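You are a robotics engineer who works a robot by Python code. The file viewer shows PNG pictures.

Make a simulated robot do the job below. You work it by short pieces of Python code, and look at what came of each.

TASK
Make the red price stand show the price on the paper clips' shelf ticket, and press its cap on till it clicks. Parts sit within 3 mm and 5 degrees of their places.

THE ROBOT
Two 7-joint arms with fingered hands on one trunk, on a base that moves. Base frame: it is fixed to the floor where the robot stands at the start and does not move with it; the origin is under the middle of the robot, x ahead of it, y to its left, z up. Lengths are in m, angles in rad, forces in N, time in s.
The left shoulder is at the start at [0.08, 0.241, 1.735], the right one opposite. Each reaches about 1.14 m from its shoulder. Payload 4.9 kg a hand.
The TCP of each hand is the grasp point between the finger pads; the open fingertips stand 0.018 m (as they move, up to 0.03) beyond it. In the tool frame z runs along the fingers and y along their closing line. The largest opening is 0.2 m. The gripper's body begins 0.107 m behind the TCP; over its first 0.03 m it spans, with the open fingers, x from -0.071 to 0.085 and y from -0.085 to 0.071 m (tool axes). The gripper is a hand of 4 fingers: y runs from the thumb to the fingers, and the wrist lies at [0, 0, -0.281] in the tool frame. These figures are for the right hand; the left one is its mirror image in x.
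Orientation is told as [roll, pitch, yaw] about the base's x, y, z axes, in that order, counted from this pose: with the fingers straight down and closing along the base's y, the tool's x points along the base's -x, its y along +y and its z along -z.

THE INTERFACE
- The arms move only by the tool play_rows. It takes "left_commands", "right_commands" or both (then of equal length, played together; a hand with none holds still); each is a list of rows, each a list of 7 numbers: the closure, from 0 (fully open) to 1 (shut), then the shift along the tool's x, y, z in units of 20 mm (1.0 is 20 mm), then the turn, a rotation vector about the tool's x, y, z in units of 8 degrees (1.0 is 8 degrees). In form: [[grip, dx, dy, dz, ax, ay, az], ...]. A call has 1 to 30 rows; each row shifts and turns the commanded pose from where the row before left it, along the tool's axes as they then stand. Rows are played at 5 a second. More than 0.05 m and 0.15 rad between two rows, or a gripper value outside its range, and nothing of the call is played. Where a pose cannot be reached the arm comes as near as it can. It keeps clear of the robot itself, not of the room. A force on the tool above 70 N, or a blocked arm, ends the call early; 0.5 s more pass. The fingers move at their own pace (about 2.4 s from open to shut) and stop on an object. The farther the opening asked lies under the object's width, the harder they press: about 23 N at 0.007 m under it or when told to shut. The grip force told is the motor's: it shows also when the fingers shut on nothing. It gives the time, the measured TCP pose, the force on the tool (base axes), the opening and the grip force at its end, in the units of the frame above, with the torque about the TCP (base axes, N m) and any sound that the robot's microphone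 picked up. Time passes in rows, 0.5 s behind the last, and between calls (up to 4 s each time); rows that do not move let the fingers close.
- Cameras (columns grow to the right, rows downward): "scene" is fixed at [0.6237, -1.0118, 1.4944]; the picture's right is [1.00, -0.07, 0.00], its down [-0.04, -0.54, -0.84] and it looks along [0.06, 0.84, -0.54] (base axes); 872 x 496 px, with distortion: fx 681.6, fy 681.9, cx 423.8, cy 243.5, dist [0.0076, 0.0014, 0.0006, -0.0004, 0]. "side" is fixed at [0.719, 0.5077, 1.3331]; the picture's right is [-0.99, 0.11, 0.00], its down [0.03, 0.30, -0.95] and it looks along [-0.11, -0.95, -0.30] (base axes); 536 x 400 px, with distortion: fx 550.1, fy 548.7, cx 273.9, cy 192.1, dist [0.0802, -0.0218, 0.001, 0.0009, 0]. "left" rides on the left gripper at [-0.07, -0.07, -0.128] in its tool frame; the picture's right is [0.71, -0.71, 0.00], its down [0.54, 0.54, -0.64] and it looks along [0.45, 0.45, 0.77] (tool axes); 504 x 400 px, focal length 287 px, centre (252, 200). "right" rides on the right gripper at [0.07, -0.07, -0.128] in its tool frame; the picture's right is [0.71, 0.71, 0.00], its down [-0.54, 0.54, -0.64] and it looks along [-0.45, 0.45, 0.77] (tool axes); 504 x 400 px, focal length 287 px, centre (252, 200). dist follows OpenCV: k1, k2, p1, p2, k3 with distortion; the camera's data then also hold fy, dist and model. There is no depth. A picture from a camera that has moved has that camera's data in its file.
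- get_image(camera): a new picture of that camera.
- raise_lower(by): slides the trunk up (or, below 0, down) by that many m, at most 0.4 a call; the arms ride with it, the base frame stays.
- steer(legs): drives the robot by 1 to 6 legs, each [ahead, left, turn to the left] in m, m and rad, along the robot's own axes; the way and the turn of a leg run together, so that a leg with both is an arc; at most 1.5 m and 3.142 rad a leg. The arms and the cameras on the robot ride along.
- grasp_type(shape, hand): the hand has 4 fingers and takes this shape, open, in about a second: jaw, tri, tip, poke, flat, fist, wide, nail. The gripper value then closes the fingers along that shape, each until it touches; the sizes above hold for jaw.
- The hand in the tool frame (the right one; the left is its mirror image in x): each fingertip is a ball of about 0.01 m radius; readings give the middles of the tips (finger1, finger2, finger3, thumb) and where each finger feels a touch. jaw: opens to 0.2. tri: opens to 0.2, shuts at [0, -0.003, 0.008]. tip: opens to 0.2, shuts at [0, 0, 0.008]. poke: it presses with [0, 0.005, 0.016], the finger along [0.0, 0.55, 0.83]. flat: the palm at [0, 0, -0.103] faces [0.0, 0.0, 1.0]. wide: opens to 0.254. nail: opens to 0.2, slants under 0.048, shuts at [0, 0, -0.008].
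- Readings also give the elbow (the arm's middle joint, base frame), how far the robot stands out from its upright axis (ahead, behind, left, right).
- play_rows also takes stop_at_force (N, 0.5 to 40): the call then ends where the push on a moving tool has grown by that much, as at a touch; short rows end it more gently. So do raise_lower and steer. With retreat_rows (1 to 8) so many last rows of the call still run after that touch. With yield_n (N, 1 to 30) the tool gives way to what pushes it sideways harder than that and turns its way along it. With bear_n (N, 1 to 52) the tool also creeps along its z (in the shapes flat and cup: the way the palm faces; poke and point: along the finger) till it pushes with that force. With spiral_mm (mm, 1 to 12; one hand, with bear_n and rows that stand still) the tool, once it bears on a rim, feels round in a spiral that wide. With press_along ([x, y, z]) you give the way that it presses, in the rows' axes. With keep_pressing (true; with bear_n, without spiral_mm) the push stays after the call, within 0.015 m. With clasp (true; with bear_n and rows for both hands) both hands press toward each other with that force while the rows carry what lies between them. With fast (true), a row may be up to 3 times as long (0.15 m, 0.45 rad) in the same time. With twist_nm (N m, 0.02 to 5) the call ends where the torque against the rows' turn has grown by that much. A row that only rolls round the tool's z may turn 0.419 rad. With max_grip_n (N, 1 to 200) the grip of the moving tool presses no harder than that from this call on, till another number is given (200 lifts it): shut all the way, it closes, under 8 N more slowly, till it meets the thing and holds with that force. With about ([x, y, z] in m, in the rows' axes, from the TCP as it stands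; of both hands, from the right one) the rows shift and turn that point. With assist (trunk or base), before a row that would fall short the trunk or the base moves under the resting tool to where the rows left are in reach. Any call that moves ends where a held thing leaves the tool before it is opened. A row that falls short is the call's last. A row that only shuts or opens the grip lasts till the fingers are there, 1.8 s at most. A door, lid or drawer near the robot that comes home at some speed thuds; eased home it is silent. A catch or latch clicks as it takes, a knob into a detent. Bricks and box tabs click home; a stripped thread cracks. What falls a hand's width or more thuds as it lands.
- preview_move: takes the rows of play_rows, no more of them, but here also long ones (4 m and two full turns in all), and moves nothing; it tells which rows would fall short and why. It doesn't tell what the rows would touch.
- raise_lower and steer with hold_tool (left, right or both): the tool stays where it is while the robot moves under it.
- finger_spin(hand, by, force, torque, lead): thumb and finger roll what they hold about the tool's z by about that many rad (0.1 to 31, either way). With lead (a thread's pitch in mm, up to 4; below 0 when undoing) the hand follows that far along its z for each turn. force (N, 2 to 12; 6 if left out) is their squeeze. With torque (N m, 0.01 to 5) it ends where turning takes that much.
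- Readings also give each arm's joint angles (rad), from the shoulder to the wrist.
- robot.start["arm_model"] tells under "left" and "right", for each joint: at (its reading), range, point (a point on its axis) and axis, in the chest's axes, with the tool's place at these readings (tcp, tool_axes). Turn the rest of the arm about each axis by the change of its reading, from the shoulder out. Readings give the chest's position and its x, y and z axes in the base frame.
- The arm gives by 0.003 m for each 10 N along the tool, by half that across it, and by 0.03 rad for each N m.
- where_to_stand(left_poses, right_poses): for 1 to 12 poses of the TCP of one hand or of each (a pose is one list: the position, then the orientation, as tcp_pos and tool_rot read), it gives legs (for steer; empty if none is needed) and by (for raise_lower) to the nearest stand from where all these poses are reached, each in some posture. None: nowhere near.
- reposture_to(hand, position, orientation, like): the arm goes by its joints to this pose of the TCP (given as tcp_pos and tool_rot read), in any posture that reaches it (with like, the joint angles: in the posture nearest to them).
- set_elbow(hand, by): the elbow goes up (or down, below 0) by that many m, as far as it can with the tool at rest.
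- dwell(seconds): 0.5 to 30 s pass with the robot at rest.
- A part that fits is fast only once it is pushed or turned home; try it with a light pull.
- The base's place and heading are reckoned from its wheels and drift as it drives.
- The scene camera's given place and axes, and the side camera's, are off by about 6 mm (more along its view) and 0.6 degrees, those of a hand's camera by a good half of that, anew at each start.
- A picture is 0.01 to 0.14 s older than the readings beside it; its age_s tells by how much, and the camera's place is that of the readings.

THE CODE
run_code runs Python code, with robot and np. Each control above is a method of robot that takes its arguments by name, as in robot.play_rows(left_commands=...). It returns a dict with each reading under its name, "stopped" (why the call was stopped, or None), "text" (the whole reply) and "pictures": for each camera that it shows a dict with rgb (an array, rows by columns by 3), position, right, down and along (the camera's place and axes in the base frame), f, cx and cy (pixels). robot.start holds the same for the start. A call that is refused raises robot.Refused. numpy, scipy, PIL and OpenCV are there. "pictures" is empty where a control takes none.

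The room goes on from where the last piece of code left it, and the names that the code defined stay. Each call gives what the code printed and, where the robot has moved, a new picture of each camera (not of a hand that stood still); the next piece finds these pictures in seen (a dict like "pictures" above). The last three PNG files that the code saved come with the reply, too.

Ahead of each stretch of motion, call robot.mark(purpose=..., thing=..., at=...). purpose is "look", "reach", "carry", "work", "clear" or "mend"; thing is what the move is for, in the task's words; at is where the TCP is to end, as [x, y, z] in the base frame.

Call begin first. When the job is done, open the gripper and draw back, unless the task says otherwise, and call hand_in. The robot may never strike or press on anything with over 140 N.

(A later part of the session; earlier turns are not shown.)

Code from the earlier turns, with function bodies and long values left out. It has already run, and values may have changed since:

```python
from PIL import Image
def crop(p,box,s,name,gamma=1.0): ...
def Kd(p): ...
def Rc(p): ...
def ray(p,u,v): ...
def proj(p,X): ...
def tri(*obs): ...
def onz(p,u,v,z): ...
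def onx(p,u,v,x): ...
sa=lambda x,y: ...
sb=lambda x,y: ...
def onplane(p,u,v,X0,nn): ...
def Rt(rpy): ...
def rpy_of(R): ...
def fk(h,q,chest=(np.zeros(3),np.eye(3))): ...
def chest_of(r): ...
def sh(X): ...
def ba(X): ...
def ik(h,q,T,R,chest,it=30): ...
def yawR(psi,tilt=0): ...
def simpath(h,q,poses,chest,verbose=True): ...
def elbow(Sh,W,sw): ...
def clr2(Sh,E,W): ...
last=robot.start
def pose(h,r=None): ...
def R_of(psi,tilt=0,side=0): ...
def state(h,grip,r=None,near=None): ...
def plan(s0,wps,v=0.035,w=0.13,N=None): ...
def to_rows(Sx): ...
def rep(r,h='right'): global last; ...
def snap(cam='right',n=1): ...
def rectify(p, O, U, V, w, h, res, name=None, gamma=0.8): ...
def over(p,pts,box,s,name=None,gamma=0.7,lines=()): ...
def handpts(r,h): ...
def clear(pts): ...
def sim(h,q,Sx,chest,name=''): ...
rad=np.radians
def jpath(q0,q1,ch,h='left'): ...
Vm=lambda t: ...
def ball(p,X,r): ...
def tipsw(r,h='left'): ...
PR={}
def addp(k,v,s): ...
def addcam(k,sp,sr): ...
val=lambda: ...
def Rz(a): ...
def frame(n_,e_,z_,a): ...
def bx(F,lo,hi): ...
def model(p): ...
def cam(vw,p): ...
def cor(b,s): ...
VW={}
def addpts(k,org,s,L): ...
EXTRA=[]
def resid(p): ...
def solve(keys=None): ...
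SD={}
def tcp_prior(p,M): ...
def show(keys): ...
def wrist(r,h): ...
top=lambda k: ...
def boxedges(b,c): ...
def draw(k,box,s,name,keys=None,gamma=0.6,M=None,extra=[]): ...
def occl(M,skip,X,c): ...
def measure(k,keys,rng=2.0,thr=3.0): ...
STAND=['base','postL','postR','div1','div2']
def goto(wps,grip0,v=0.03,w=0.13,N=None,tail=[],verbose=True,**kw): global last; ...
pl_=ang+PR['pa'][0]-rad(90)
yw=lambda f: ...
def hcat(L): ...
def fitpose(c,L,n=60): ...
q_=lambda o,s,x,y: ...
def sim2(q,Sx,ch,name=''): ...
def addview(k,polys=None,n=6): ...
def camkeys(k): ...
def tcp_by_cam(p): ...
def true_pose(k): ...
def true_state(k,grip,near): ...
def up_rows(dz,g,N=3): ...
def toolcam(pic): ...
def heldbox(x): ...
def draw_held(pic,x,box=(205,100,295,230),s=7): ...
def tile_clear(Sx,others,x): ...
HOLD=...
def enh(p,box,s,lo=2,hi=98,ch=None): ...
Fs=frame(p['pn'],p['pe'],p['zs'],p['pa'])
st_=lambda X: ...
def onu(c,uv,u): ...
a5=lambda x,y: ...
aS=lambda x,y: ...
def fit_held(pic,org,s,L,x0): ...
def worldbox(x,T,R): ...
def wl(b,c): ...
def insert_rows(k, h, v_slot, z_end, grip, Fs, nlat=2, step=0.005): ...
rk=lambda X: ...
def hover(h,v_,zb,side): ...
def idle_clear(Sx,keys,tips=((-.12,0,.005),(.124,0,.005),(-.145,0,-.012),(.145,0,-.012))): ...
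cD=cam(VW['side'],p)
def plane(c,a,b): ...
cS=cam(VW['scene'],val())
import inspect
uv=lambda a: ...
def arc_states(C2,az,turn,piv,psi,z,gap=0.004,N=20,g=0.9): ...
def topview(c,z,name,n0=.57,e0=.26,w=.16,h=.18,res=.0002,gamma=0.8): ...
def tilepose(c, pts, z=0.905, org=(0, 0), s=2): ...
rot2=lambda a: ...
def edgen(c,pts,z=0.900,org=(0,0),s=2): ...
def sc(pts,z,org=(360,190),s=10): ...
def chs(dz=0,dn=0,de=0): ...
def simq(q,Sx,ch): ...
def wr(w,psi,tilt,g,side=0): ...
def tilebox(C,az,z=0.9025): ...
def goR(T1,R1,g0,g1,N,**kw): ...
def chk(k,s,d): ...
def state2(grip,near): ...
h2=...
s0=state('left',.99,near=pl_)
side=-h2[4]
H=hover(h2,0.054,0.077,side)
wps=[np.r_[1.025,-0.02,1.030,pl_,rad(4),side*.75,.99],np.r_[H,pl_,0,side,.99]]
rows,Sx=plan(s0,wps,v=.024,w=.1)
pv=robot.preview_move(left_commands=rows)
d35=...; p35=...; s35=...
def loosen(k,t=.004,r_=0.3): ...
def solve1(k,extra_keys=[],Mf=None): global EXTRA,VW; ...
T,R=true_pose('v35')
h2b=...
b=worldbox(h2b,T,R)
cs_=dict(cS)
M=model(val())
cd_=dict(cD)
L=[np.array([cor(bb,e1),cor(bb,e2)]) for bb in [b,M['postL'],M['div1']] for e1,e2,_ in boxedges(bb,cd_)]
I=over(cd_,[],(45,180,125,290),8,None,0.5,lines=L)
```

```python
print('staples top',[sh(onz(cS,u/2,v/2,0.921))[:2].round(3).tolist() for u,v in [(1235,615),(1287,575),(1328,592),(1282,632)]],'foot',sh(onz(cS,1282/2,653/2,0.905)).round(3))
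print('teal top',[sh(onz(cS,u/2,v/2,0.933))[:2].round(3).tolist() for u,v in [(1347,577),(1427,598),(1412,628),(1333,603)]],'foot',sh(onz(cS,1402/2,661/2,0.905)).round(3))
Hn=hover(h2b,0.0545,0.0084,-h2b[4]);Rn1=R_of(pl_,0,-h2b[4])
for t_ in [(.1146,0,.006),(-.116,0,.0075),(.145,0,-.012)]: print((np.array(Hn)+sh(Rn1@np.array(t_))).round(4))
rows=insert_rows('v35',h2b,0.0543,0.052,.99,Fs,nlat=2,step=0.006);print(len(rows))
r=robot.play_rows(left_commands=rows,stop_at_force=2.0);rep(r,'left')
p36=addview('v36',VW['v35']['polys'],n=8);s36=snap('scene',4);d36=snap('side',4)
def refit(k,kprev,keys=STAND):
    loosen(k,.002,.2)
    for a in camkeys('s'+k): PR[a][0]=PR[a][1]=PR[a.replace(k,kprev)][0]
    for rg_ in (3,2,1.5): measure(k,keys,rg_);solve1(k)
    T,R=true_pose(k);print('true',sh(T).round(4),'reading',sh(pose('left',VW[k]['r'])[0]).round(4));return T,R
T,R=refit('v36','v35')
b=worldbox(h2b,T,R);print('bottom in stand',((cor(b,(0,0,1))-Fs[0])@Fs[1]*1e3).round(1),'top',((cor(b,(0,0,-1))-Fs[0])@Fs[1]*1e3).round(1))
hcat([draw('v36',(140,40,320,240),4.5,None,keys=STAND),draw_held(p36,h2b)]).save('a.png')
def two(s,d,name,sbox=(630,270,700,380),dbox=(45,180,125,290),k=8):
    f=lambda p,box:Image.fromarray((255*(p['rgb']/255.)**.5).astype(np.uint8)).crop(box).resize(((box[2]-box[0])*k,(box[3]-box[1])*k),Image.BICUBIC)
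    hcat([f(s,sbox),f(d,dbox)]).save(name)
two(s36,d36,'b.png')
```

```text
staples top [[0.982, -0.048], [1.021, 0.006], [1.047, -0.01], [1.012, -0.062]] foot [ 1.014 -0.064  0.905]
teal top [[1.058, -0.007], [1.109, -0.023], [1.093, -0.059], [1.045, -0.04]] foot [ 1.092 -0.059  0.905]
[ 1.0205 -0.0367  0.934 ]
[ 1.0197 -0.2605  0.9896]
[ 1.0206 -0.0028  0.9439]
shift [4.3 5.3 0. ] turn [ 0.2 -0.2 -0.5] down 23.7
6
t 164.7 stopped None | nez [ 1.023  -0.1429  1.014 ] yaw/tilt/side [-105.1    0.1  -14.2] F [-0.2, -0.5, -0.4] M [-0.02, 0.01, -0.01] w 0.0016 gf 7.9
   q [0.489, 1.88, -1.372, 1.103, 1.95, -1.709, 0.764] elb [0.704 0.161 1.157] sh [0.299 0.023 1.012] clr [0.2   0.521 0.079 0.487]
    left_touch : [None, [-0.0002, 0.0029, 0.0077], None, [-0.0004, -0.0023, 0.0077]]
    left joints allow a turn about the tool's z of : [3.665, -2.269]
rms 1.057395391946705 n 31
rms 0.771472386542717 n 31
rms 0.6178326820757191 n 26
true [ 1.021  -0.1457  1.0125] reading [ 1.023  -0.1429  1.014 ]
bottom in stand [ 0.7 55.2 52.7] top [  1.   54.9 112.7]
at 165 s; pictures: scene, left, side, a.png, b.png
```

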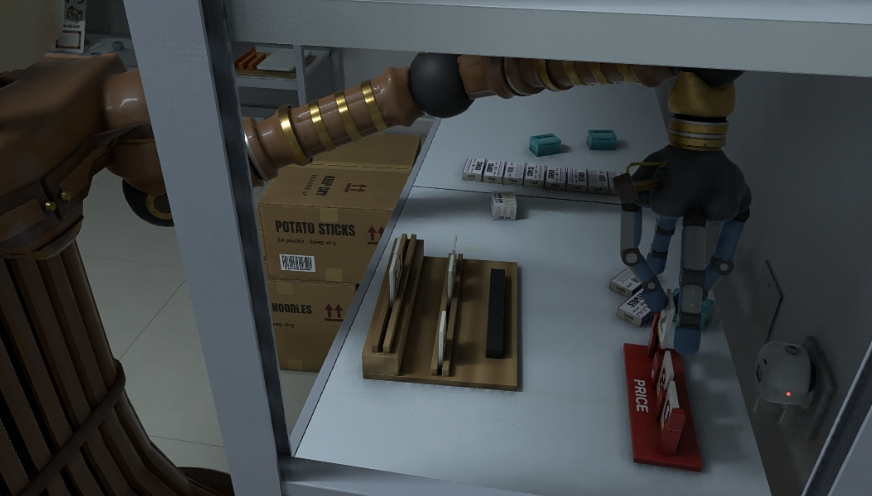

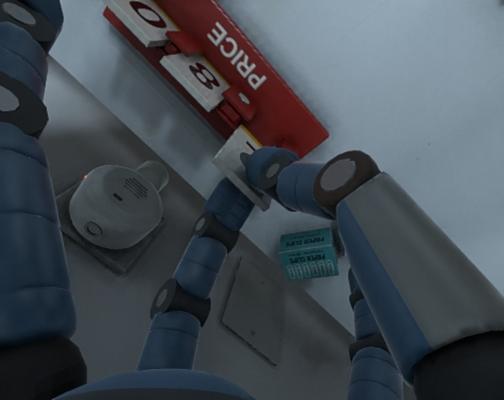

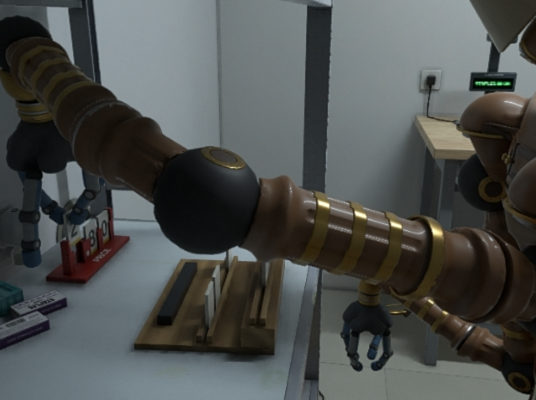

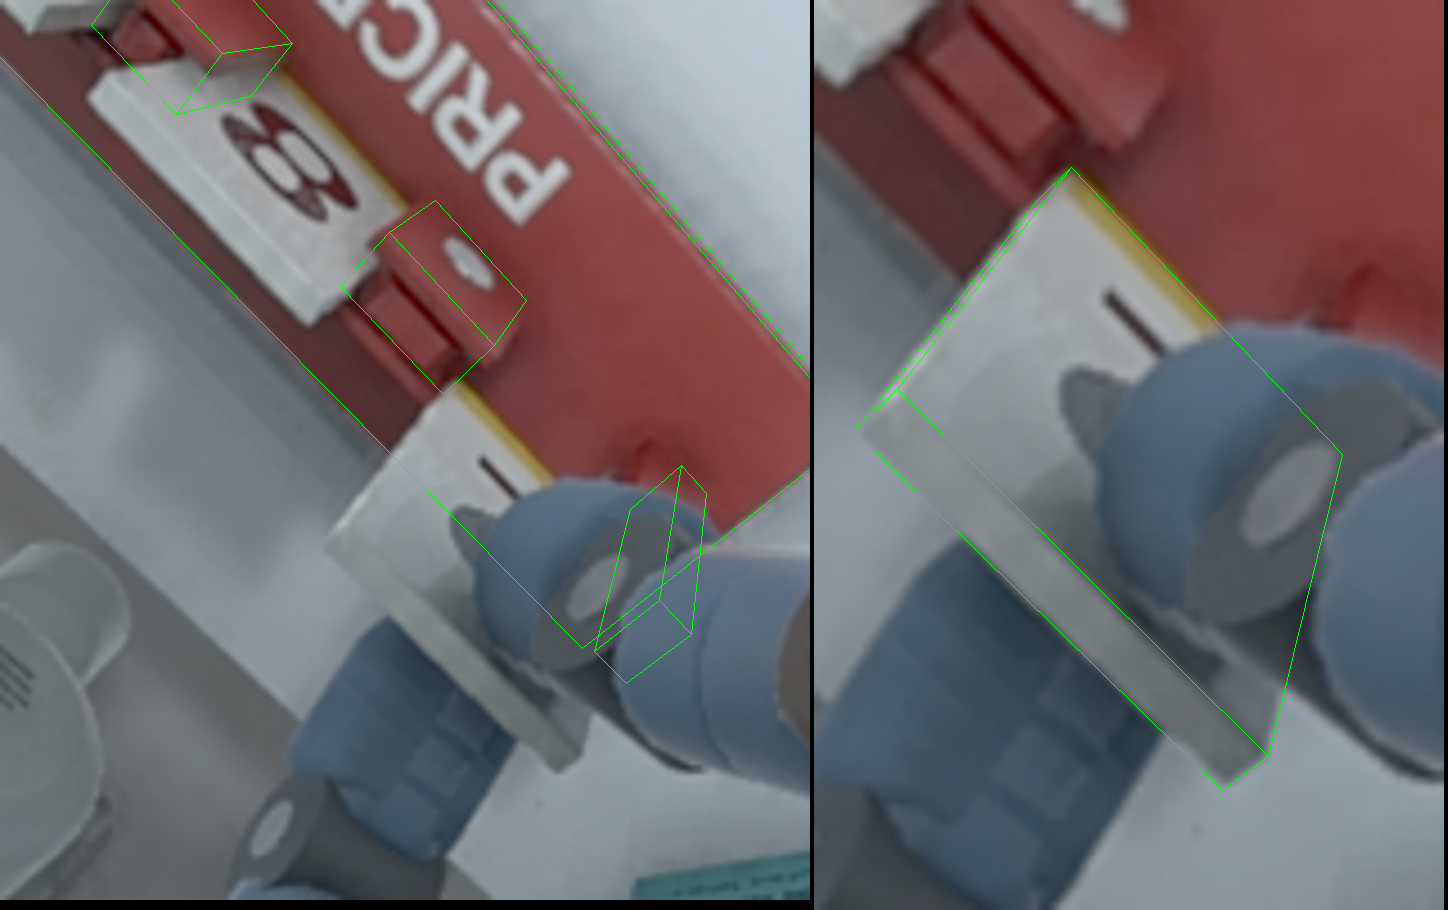

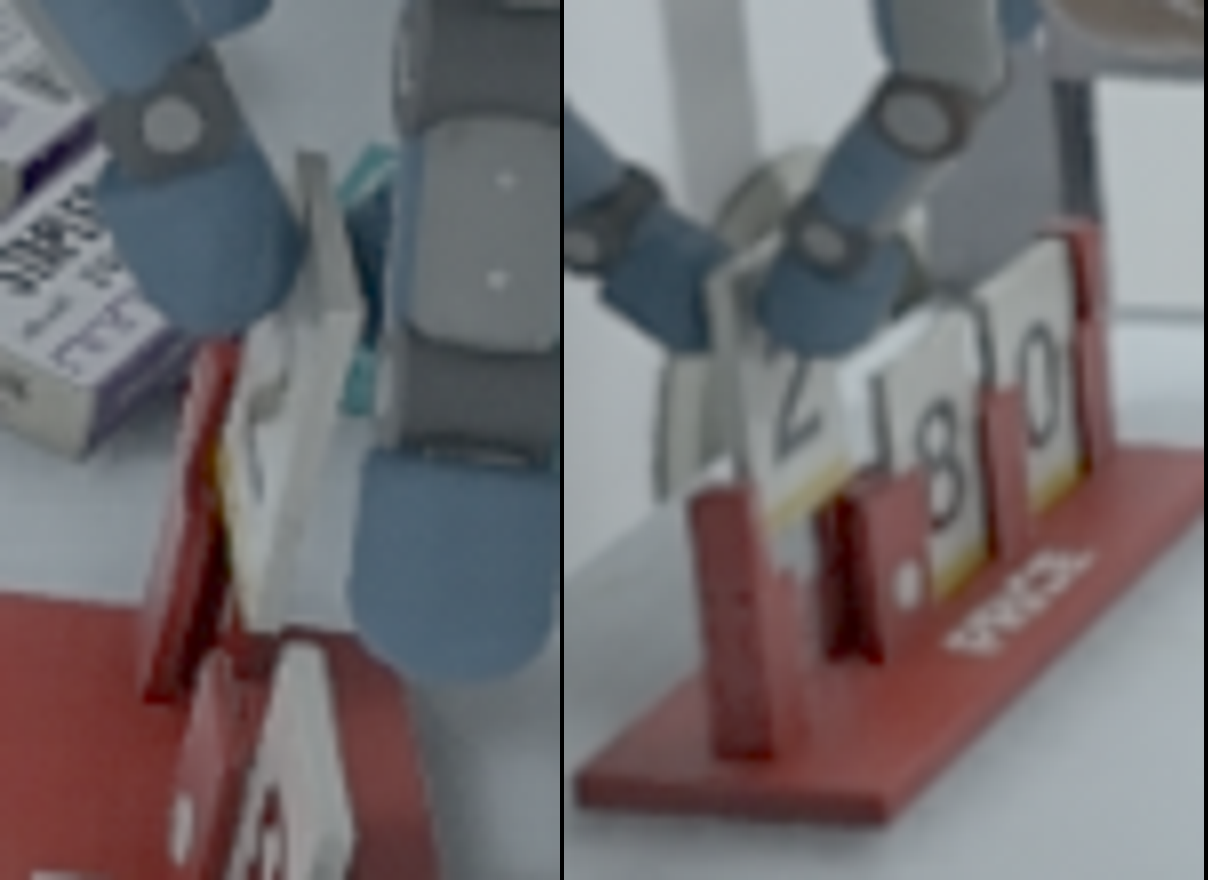

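```python
rows=insert_rows('v36',h2b,0.0546,0.0085,.99,Fs,nlat=1,step=0.005);print(len(rows))
r=robot.play_rows(left_commands=rows,stop_at_force=2.0);rep(r,'left')
p37=addview('v37',VW['v35']['polys'],n=8);s37=snap('scene',4);d37=snap('side',4)
T,R=refit('v37','v36')
b=worldbox(h2b,T,R);print('bottom in stand',((cor(b,(0,0,1))-Fs[0])@Fs[1]*1e3).round(1),'top',((cor(b,(0,0,-1))-Fs[0])@Fs[1]*1e3).round(1))
hcat([draw('v37',(140,40,360,240),4.2,None,keys=STAND),draw_held(p37,h2b)]).save('a.png')
two(s37,d37,'b.png',sbox=(610,280,710,390),dbox=(5,200,125,310),k=7)
```

```text
shift [-1.  -0.4 -0. ] turn [-0.3 -0.3  0. ] down 44.2
10
t 167.5 stopped stopped in row 10 (left hand): the force on the tool changed by as much as was asked; the commanded pose now lies on the row's line, as far along as the tool got | nez [ 1.0231 -0.1427  0.9697] yaw/tilt/side [-105.2    0.4  -14.6] F [0.6, -1.1, -0.1] M [0.01, 0.01, 0.02] w 0.0007 gf 7.5
   q [0.524, 1.833, -1.391, 1.19, 1.927, -1.641, 0.789] elb [0.704 0.178 1.133] sh [0.301 0.025 1.009] clr [0.224 0.527 0.123 0.491]
    left_touch : [None, [-0.0001, 0.0036, 0.0084], None, [-0.0002, -0.001, 0.0082]]
    left joints allow a turn about the tool's z of : [3.84, -2.443]
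    stopped in row 10 (left hand) : the force on the tool changed by as much as was asked; the commanded pose now lies on the row's line, as far along as the tool got
rms 1.6679998510832703 n 28
rms 0.62920609099034 n 25
rms 0.5448426992010179 n 26
true [ 1.0201 -0.1478  0.9639] reading [ 1.0231 -0.1427  0.9697]
bottom in stand [ 0.2 52.7  4.1] top [ 0.1 52.9 64.1]
at 167 s; pictures: scene, left, side, a.png, b.png
```

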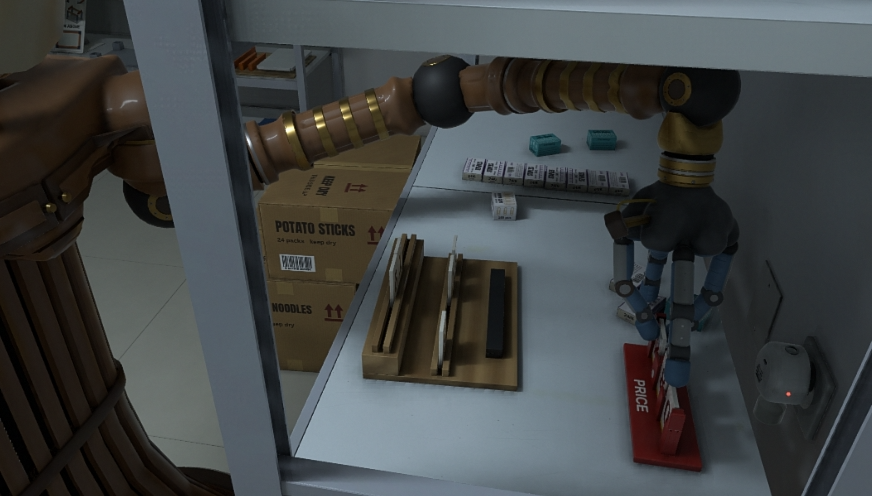

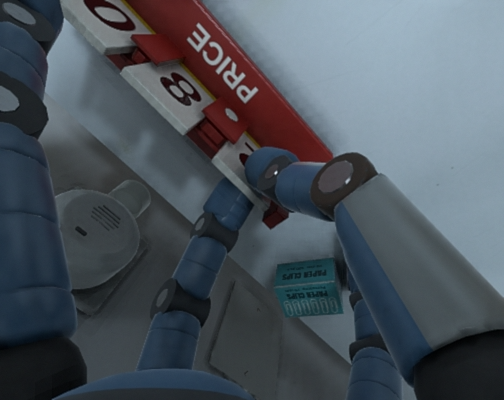

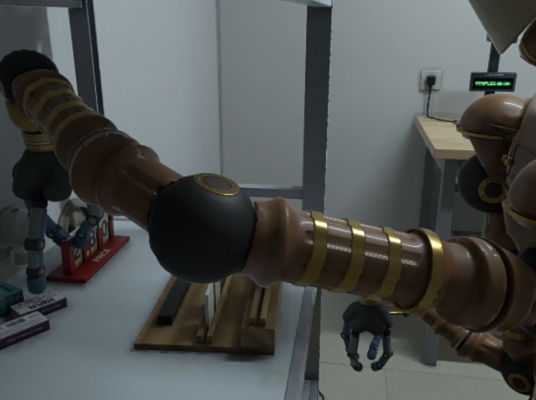

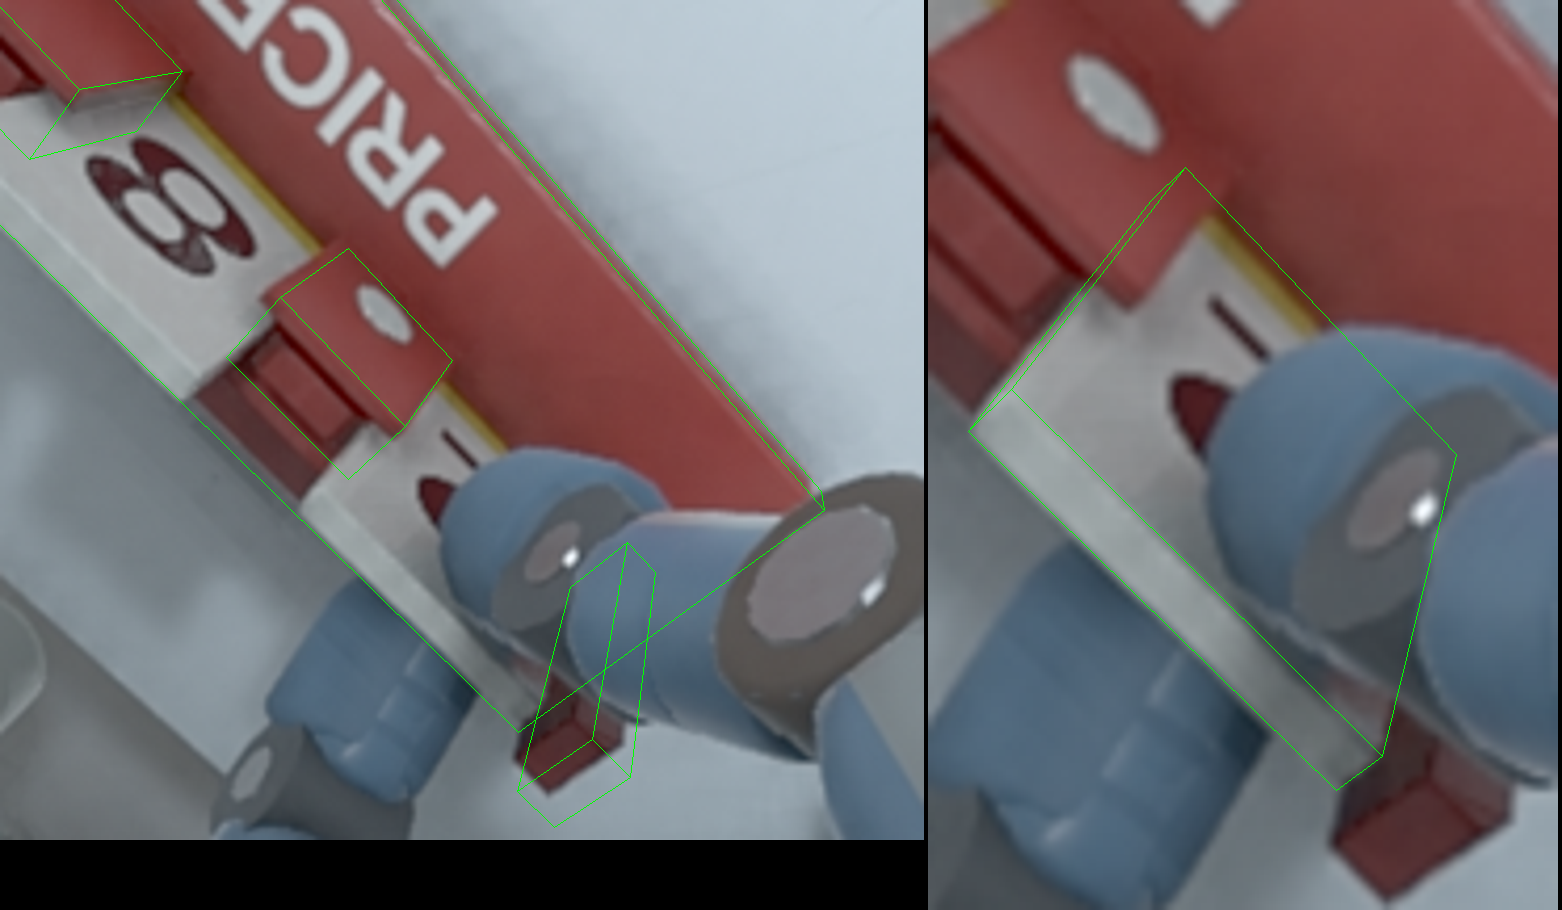

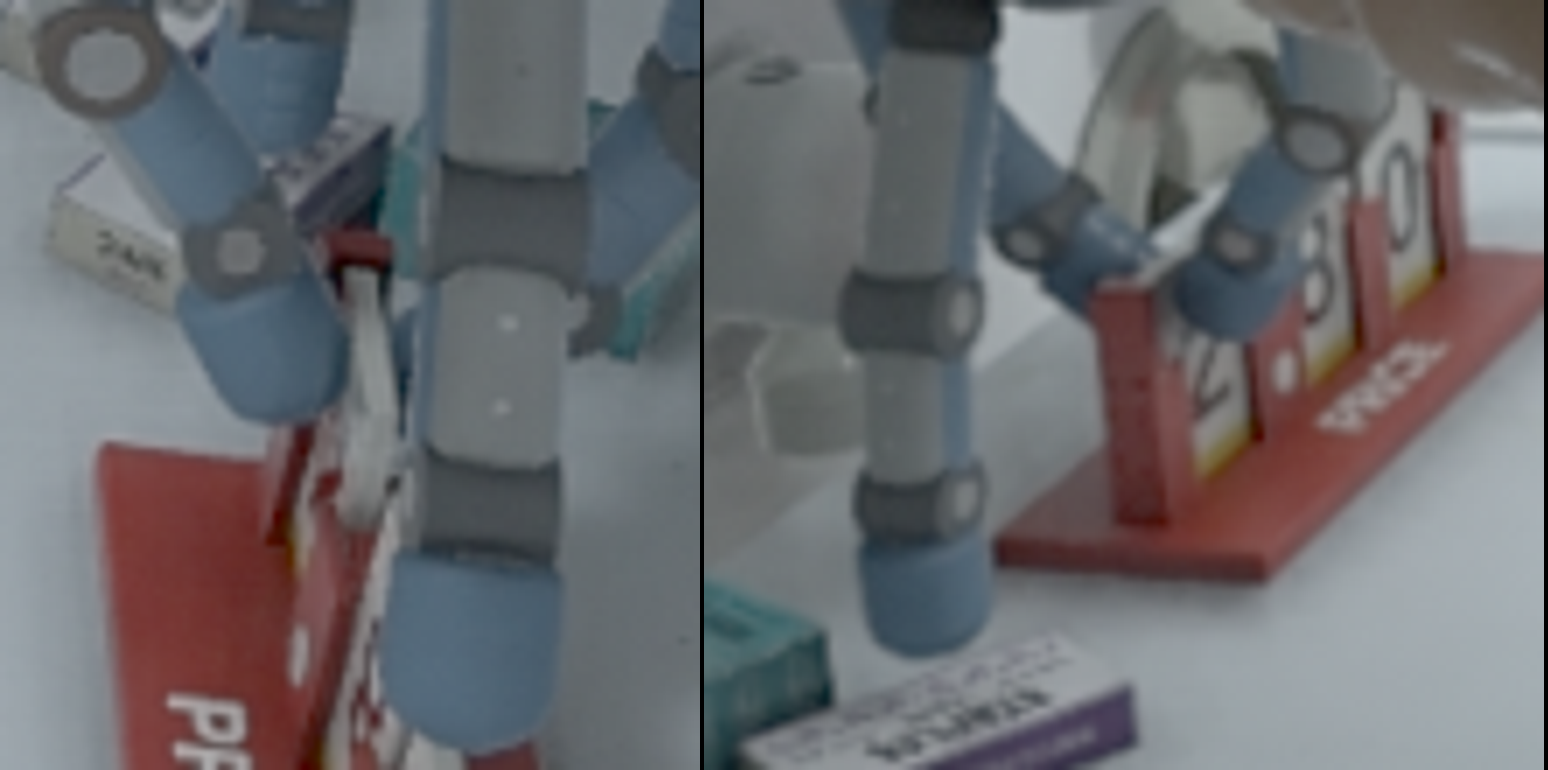

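```python
M=model(val());capF=M['cap'];print(sh(capF[0]).round(4),capF[2]*2,np.degrees(PR['ca'][0]),np.degrees(PR['pa'][0]))
robot.mark(purpose='clear',thing='digit tile 2',at=[float(x) for x in ba([1.02,-0.143,1.005])])
r=robot.play_rows(left_commands=[[.9,0,0,0,0,0,0]]+up_rows(0.036,.88,4));rep(r,'left');print(r['left_fingertips'])
p38=addview('v38',n=6);s38=snap('scene',4);d38=snap('side',4)
crop(p38,(60,0,380,260),3.5,'a.png',0.6)
two(s38,d38,'b.png',sbox=(610,290,720,480),dbox=(35,190,145,300),k=6)
```

```text
[ 0.8178 -0.0818  0.921 ] [0.0205 0.1774 0.0154] 3.6192797395409553 -0.3701347779848617
t 170.0 stopped None | nez [ 1.0218 -0.142   1.0078] yaw/tilt/side [-105.2    0.3  -14.6] F [0.6, 0.2, -0.8] M [-0.02, -0.01, -0.03] w 0.0232 gf 0.1
   q [0.503, 1.866, -1.358, 1.131, 1.937, -1.696, 0.777] elb [0.701 0.166 1.15 ] sh [0.301 0.025 1.009] clr [0.209 0.524 0.087 0.491]
    left joints allow a turn about the tool's z of : [3.665, -2.269]
[[-0.1452, -0.0002, -0.0132], [0.0004, 0.022, 0.0085], [0.1418, 0.0006, -0.0102], [0.0, -0.0208, 0.008]]
at 170 s; pictures: scene, left, side, a.png, b.png
```

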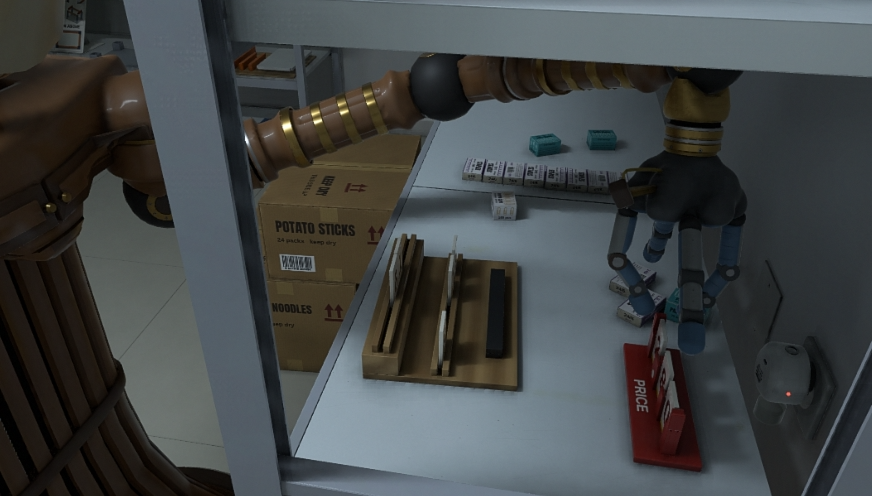

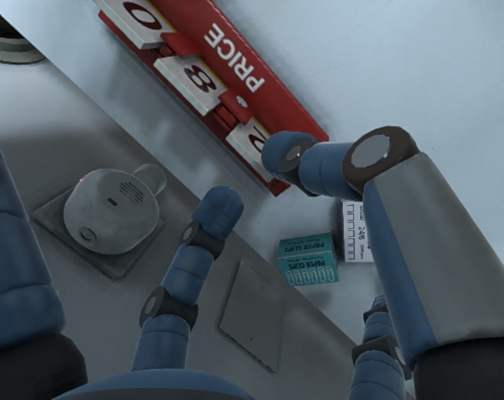

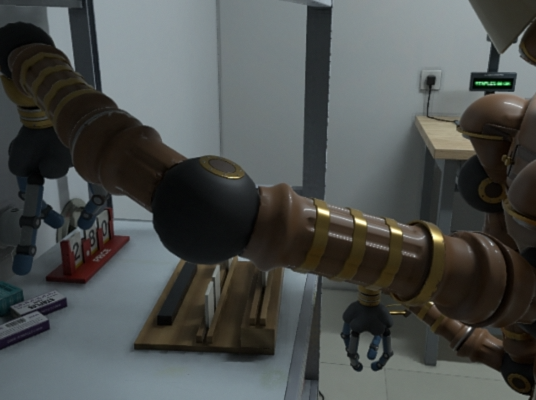

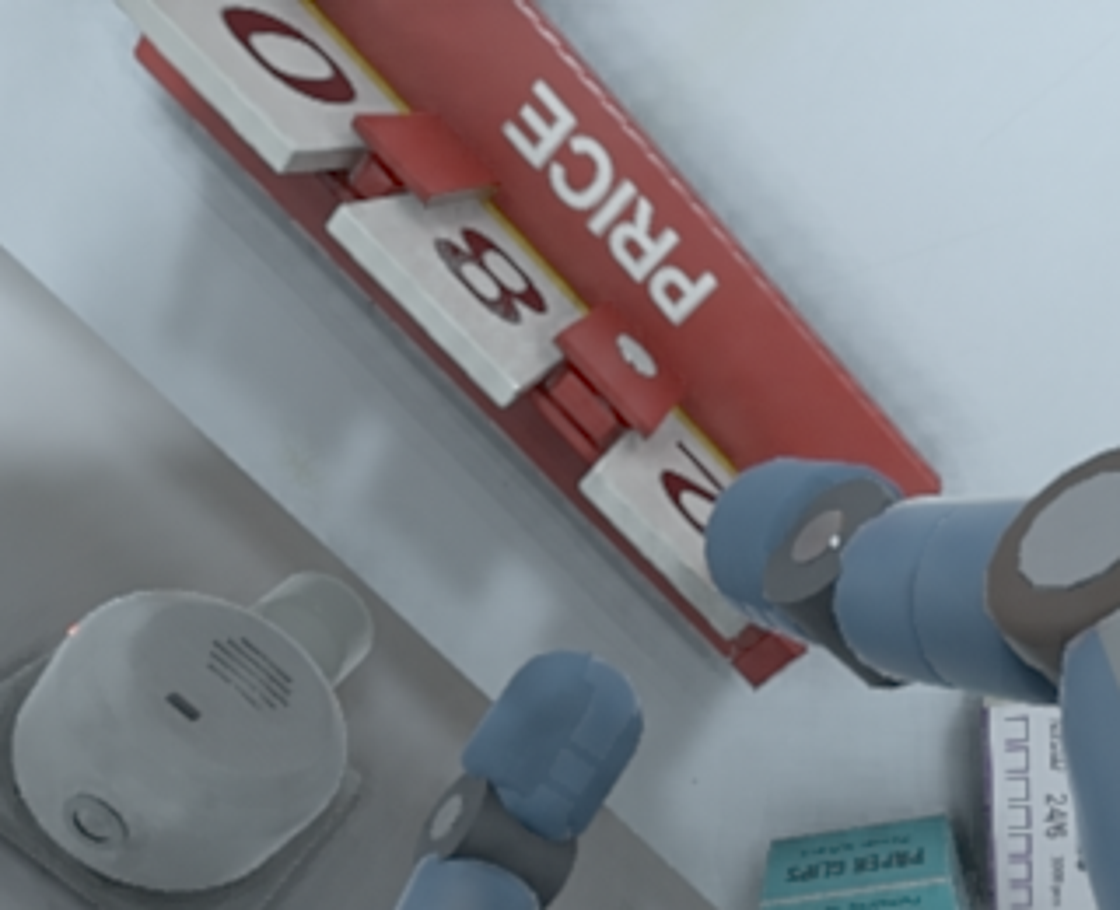

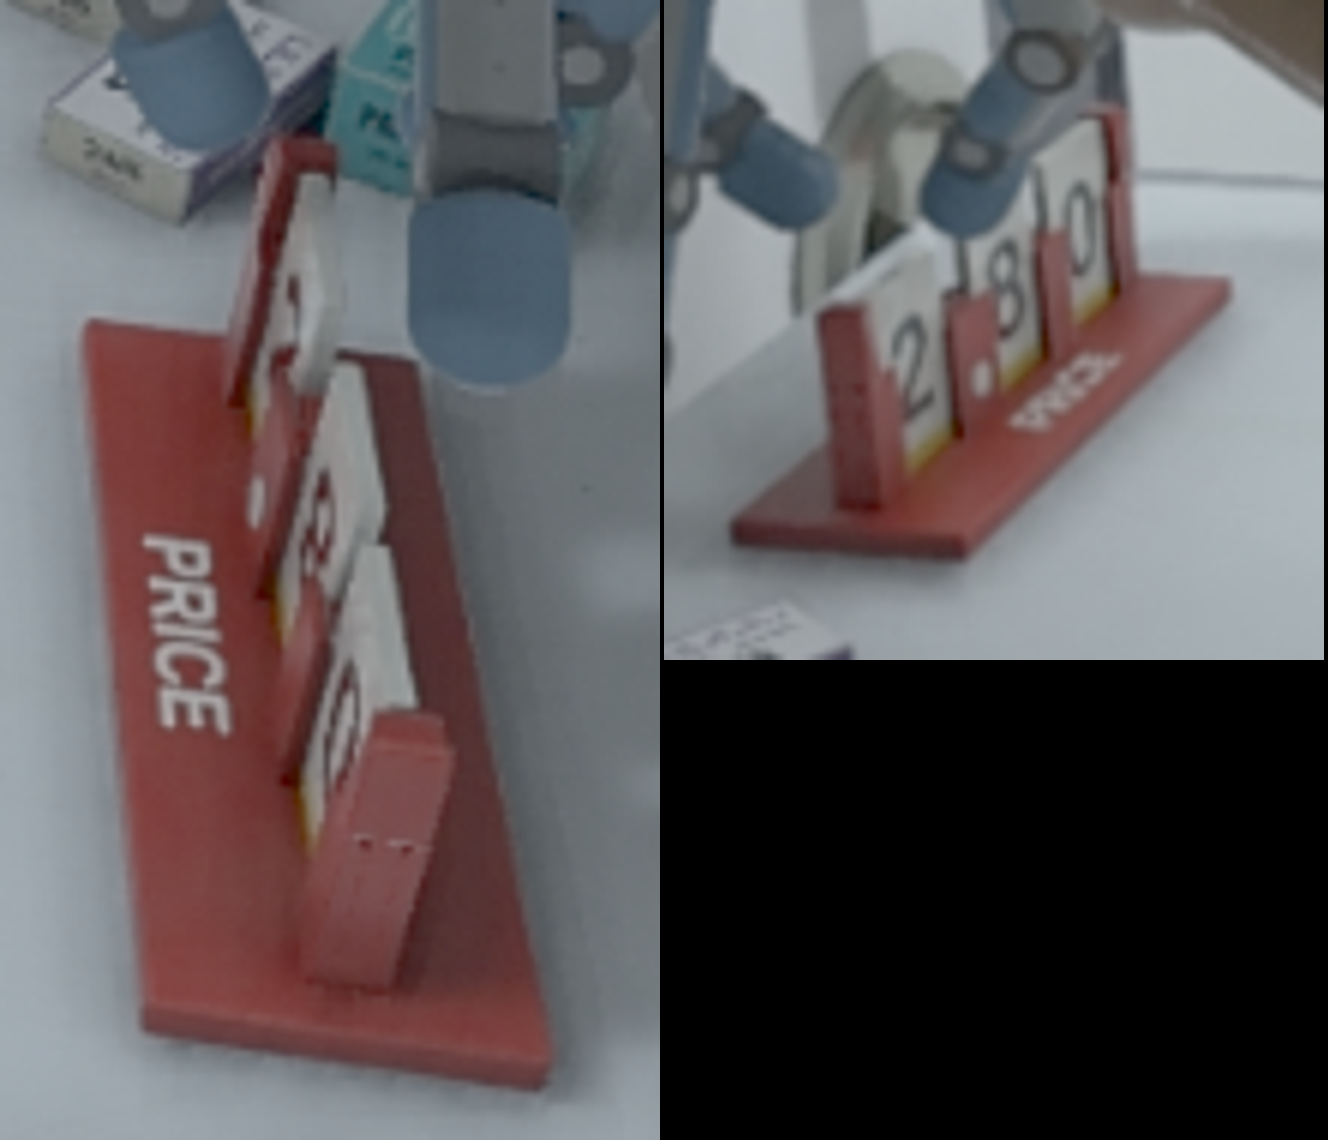

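```python
s0=state('left',.88,near=pl_);psiK=rad(-101.1)
offs=np.array([.0025,.004,.002])
Gk=np.array([0.8182,-0.0888,0.933])+offs
wps=[np.r_[0.96,-0.125,1.012,pl_,0,rad(-7),.83],np.r_[Gk[0]+.012,Gk[1],1.0,psiK,0,0,.82],np.r_[Gk[0],Gk[1],0.972,psiK,0,0,.82]]
rows,Sx=plan(s0,wps,v=.024,w=.1);print(len(rows));print(Sx[:,:3].round(3)[::2])
print(simq(np.array(last['left_joint angles']),Sx,chest_of(last))[4])
pvw=robot.preview_move(left_commands=rows);print(pvw['text'])
if 'every row' in pvw['text']:
    robot.mark(purpose='reach',thing="price stand's cap",at=[float(x) for x in ba(Gk)])
    r=robot.play_rows(left_commands=rows);rep(r,'left');print(r['left_fingertips'])
    p39=addview('v39',n=8);s39=snap('scene',4);d39=snap('side',4)
    draw('v39',(0,0,504,400),2.4,'a.png',keys=['cap','board','t3','t5','t9','step'],gamma=0.5)
    two(s39,d39,'b.png',sbox=(420,210,560,400),dbox=(120,220,240,360),k=6)
```

```text
12
[[ 1.022 -0.142  1.008]
 [ 1.    -0.136  1.01 ]
 [ 0.956 -0.124  1.012]
 [ 0.907 -0.107  1.011]
 [ 0.86  -0.091  1.006]
 [ 0.829 -0.085  0.996]
 [ 0.821 -0.085  0.972]]
[0.15  0.523 0.077 0.368]
every row is in reach
left fingertips at the last pose, as now bent (base frame): [[0.747, -0.429, 0.984], [0.796, -0.291, 0.963], [0.801, -0.147, 0.981], [0.754, -0.282, 0.963]]
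t 172.8 stopped None | nez [ 0.8199 -0.0852  0.9707] yaw/tilt/side [-101.    -0.1   -0.1] F [-0.6, -0.5, 0.9] M [0.01, 0.0, -0.02] w 0.0352 gf 0.1
   q [0.826, 1.955, -1.312, 1.861, 2.011, -1.688, 1.234] elb [0.624 0.274 1.19 ] sh [0.299 0.024 1.009] clr [0.159 0.543 0.114 0.368]
    left joints allow a turn about the tool's z of : [4.363, -0.873]
[[-0.1452, -0.0002, -0.0132], [-0.0007, 0.0278, 0.0074], [0.1455, 0.0003, -0.0129], [-0.0002, -0.0275, 0.0082]]
at 173 s; pictures: scene, left, side, a.png, b.png
```

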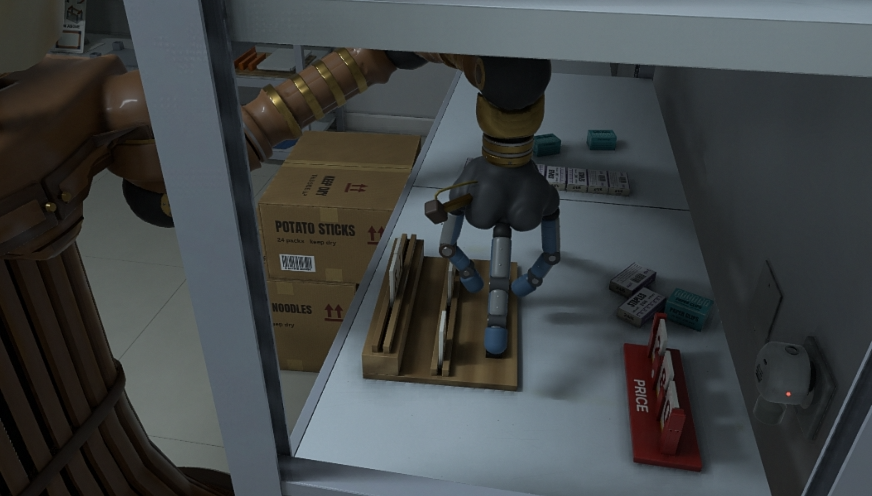

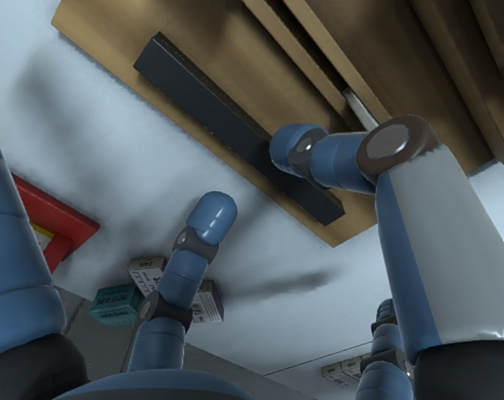

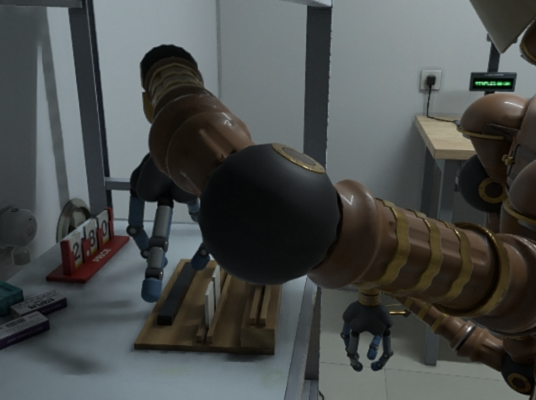

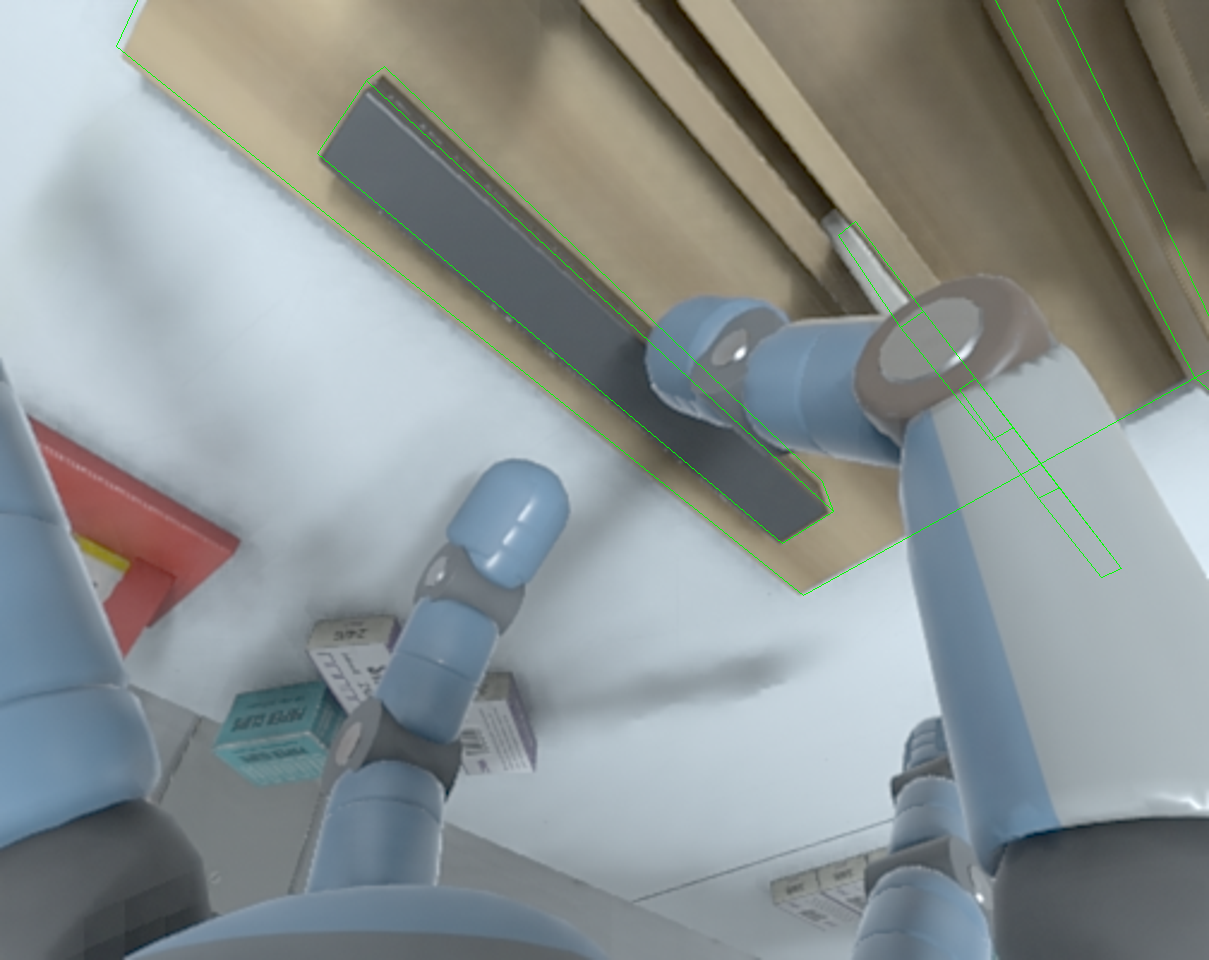

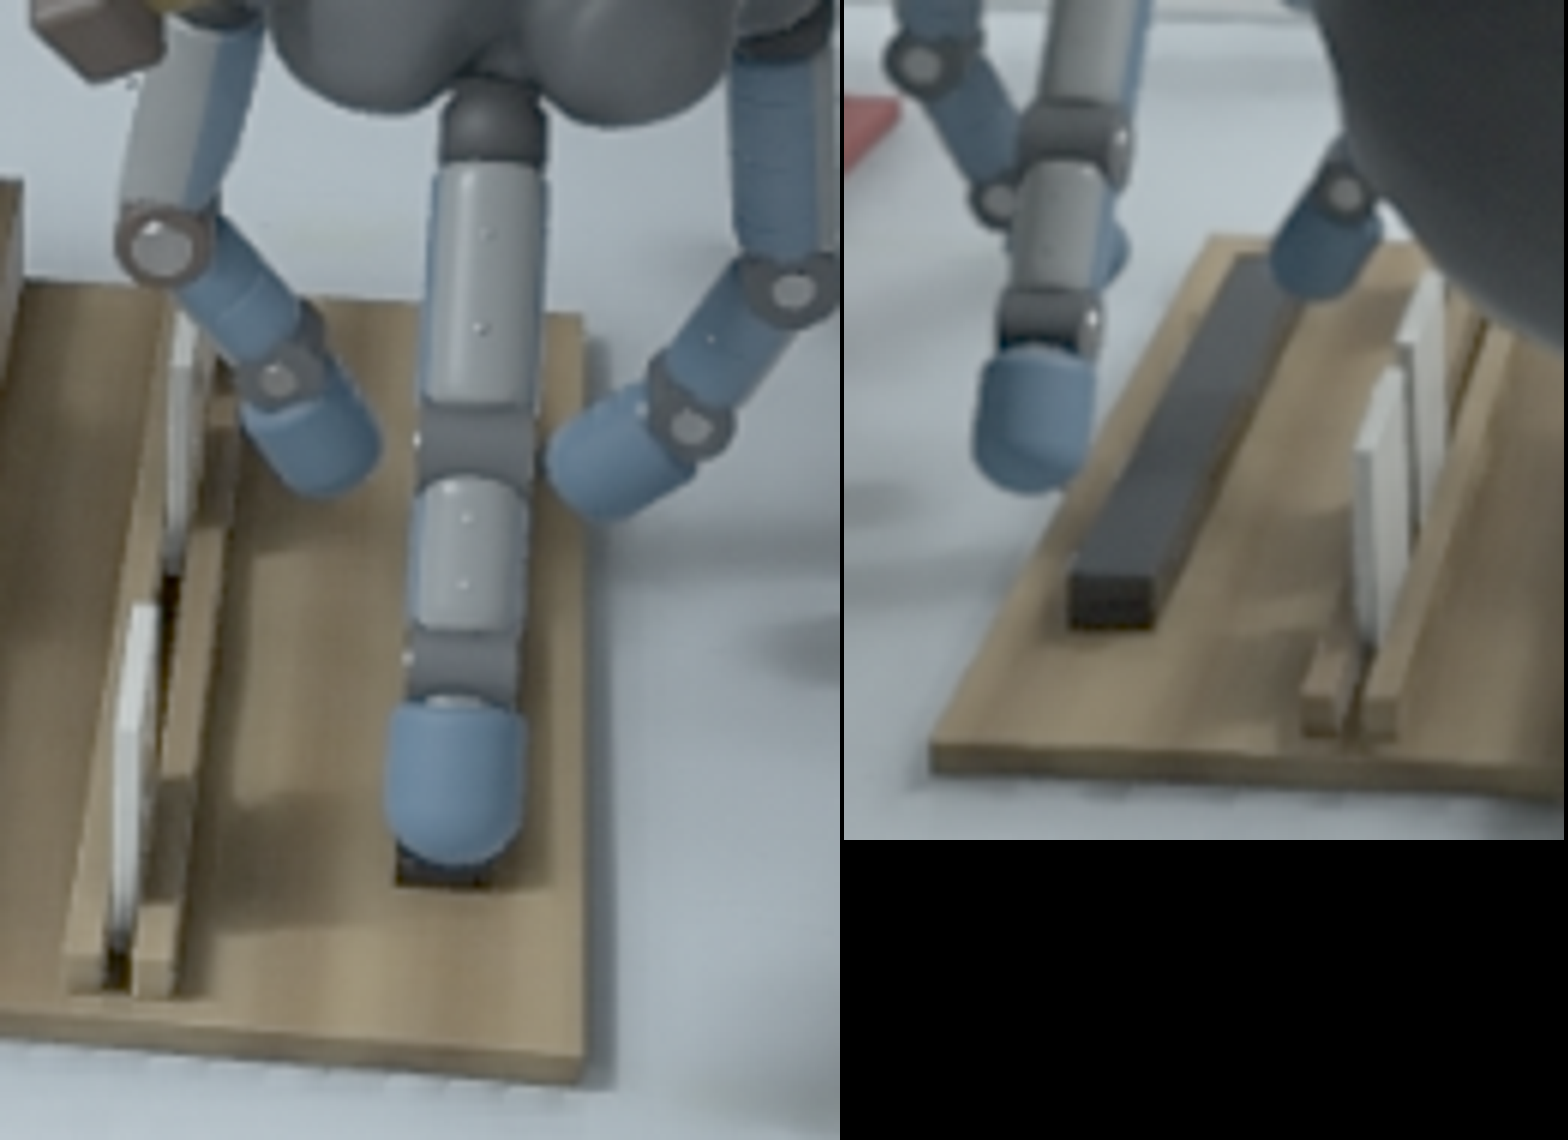

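```python
VW['v39']['polys']=[[(266,120),(365,112),(440,112),(504,250),(504,400),(380,400),(372,196),(266,178)],[(185,188),(240,188),(240,230),(190,400),(125,400)],[(0,140),(70,330),(90,400),(0,400)]]
loosen('v39',.004,.3)
for rg_ in (5,3,2,1.5): print(measure('v39',['cap','board'],rg_));solve1('v39')
T,R=true_pose('v39');print('true',sh(T).round(4),'reading',sh(pose('left')[0]).round(4),np.degrees(true_state('v39',0,psiK)[3:6]))
c39=cam(VW['v39'],val())
print('tile3 near top corners',[sh(onz(c39,*q_((0,0),2.4,x,y),0.9735)).round(4) for x,y in [(822,222),(838,210)]])
capF=model(val())['cap'];print('cap in tool',((capF[0]-T)@R*1e3).round(1),'axis',(capF[1][:,1]@R).round(3))
draw('v39',(110,10,390,250),4.5,'a.png',keys=['cap','board','t3'],gamma=0.5)
# knuckle from hand cam + scene cam
cs_=dict(cS)
```

```text
41
rms 1.2908543493994615 n 41
43
rms 0.3257077932092905 n 43
45
rms 0.381227588196538 n 45
44
rms 0.3241819677367615 n 44
true [ 0.818  -0.088   0.9723] reading [ 0.8199 -0.0852  0.9707] [-100.9646   -0.1663    0.0206]
tile3 near top corners [array([ 0.7545, -0.1016,  0.9735]), array([ 0.7513, -0.1016,  0.9735])]
cap in tool [ 6.2  0.3 51.3] axis [ 1.    -0.005  0.001]
at 173 s; pictures: a.png
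```

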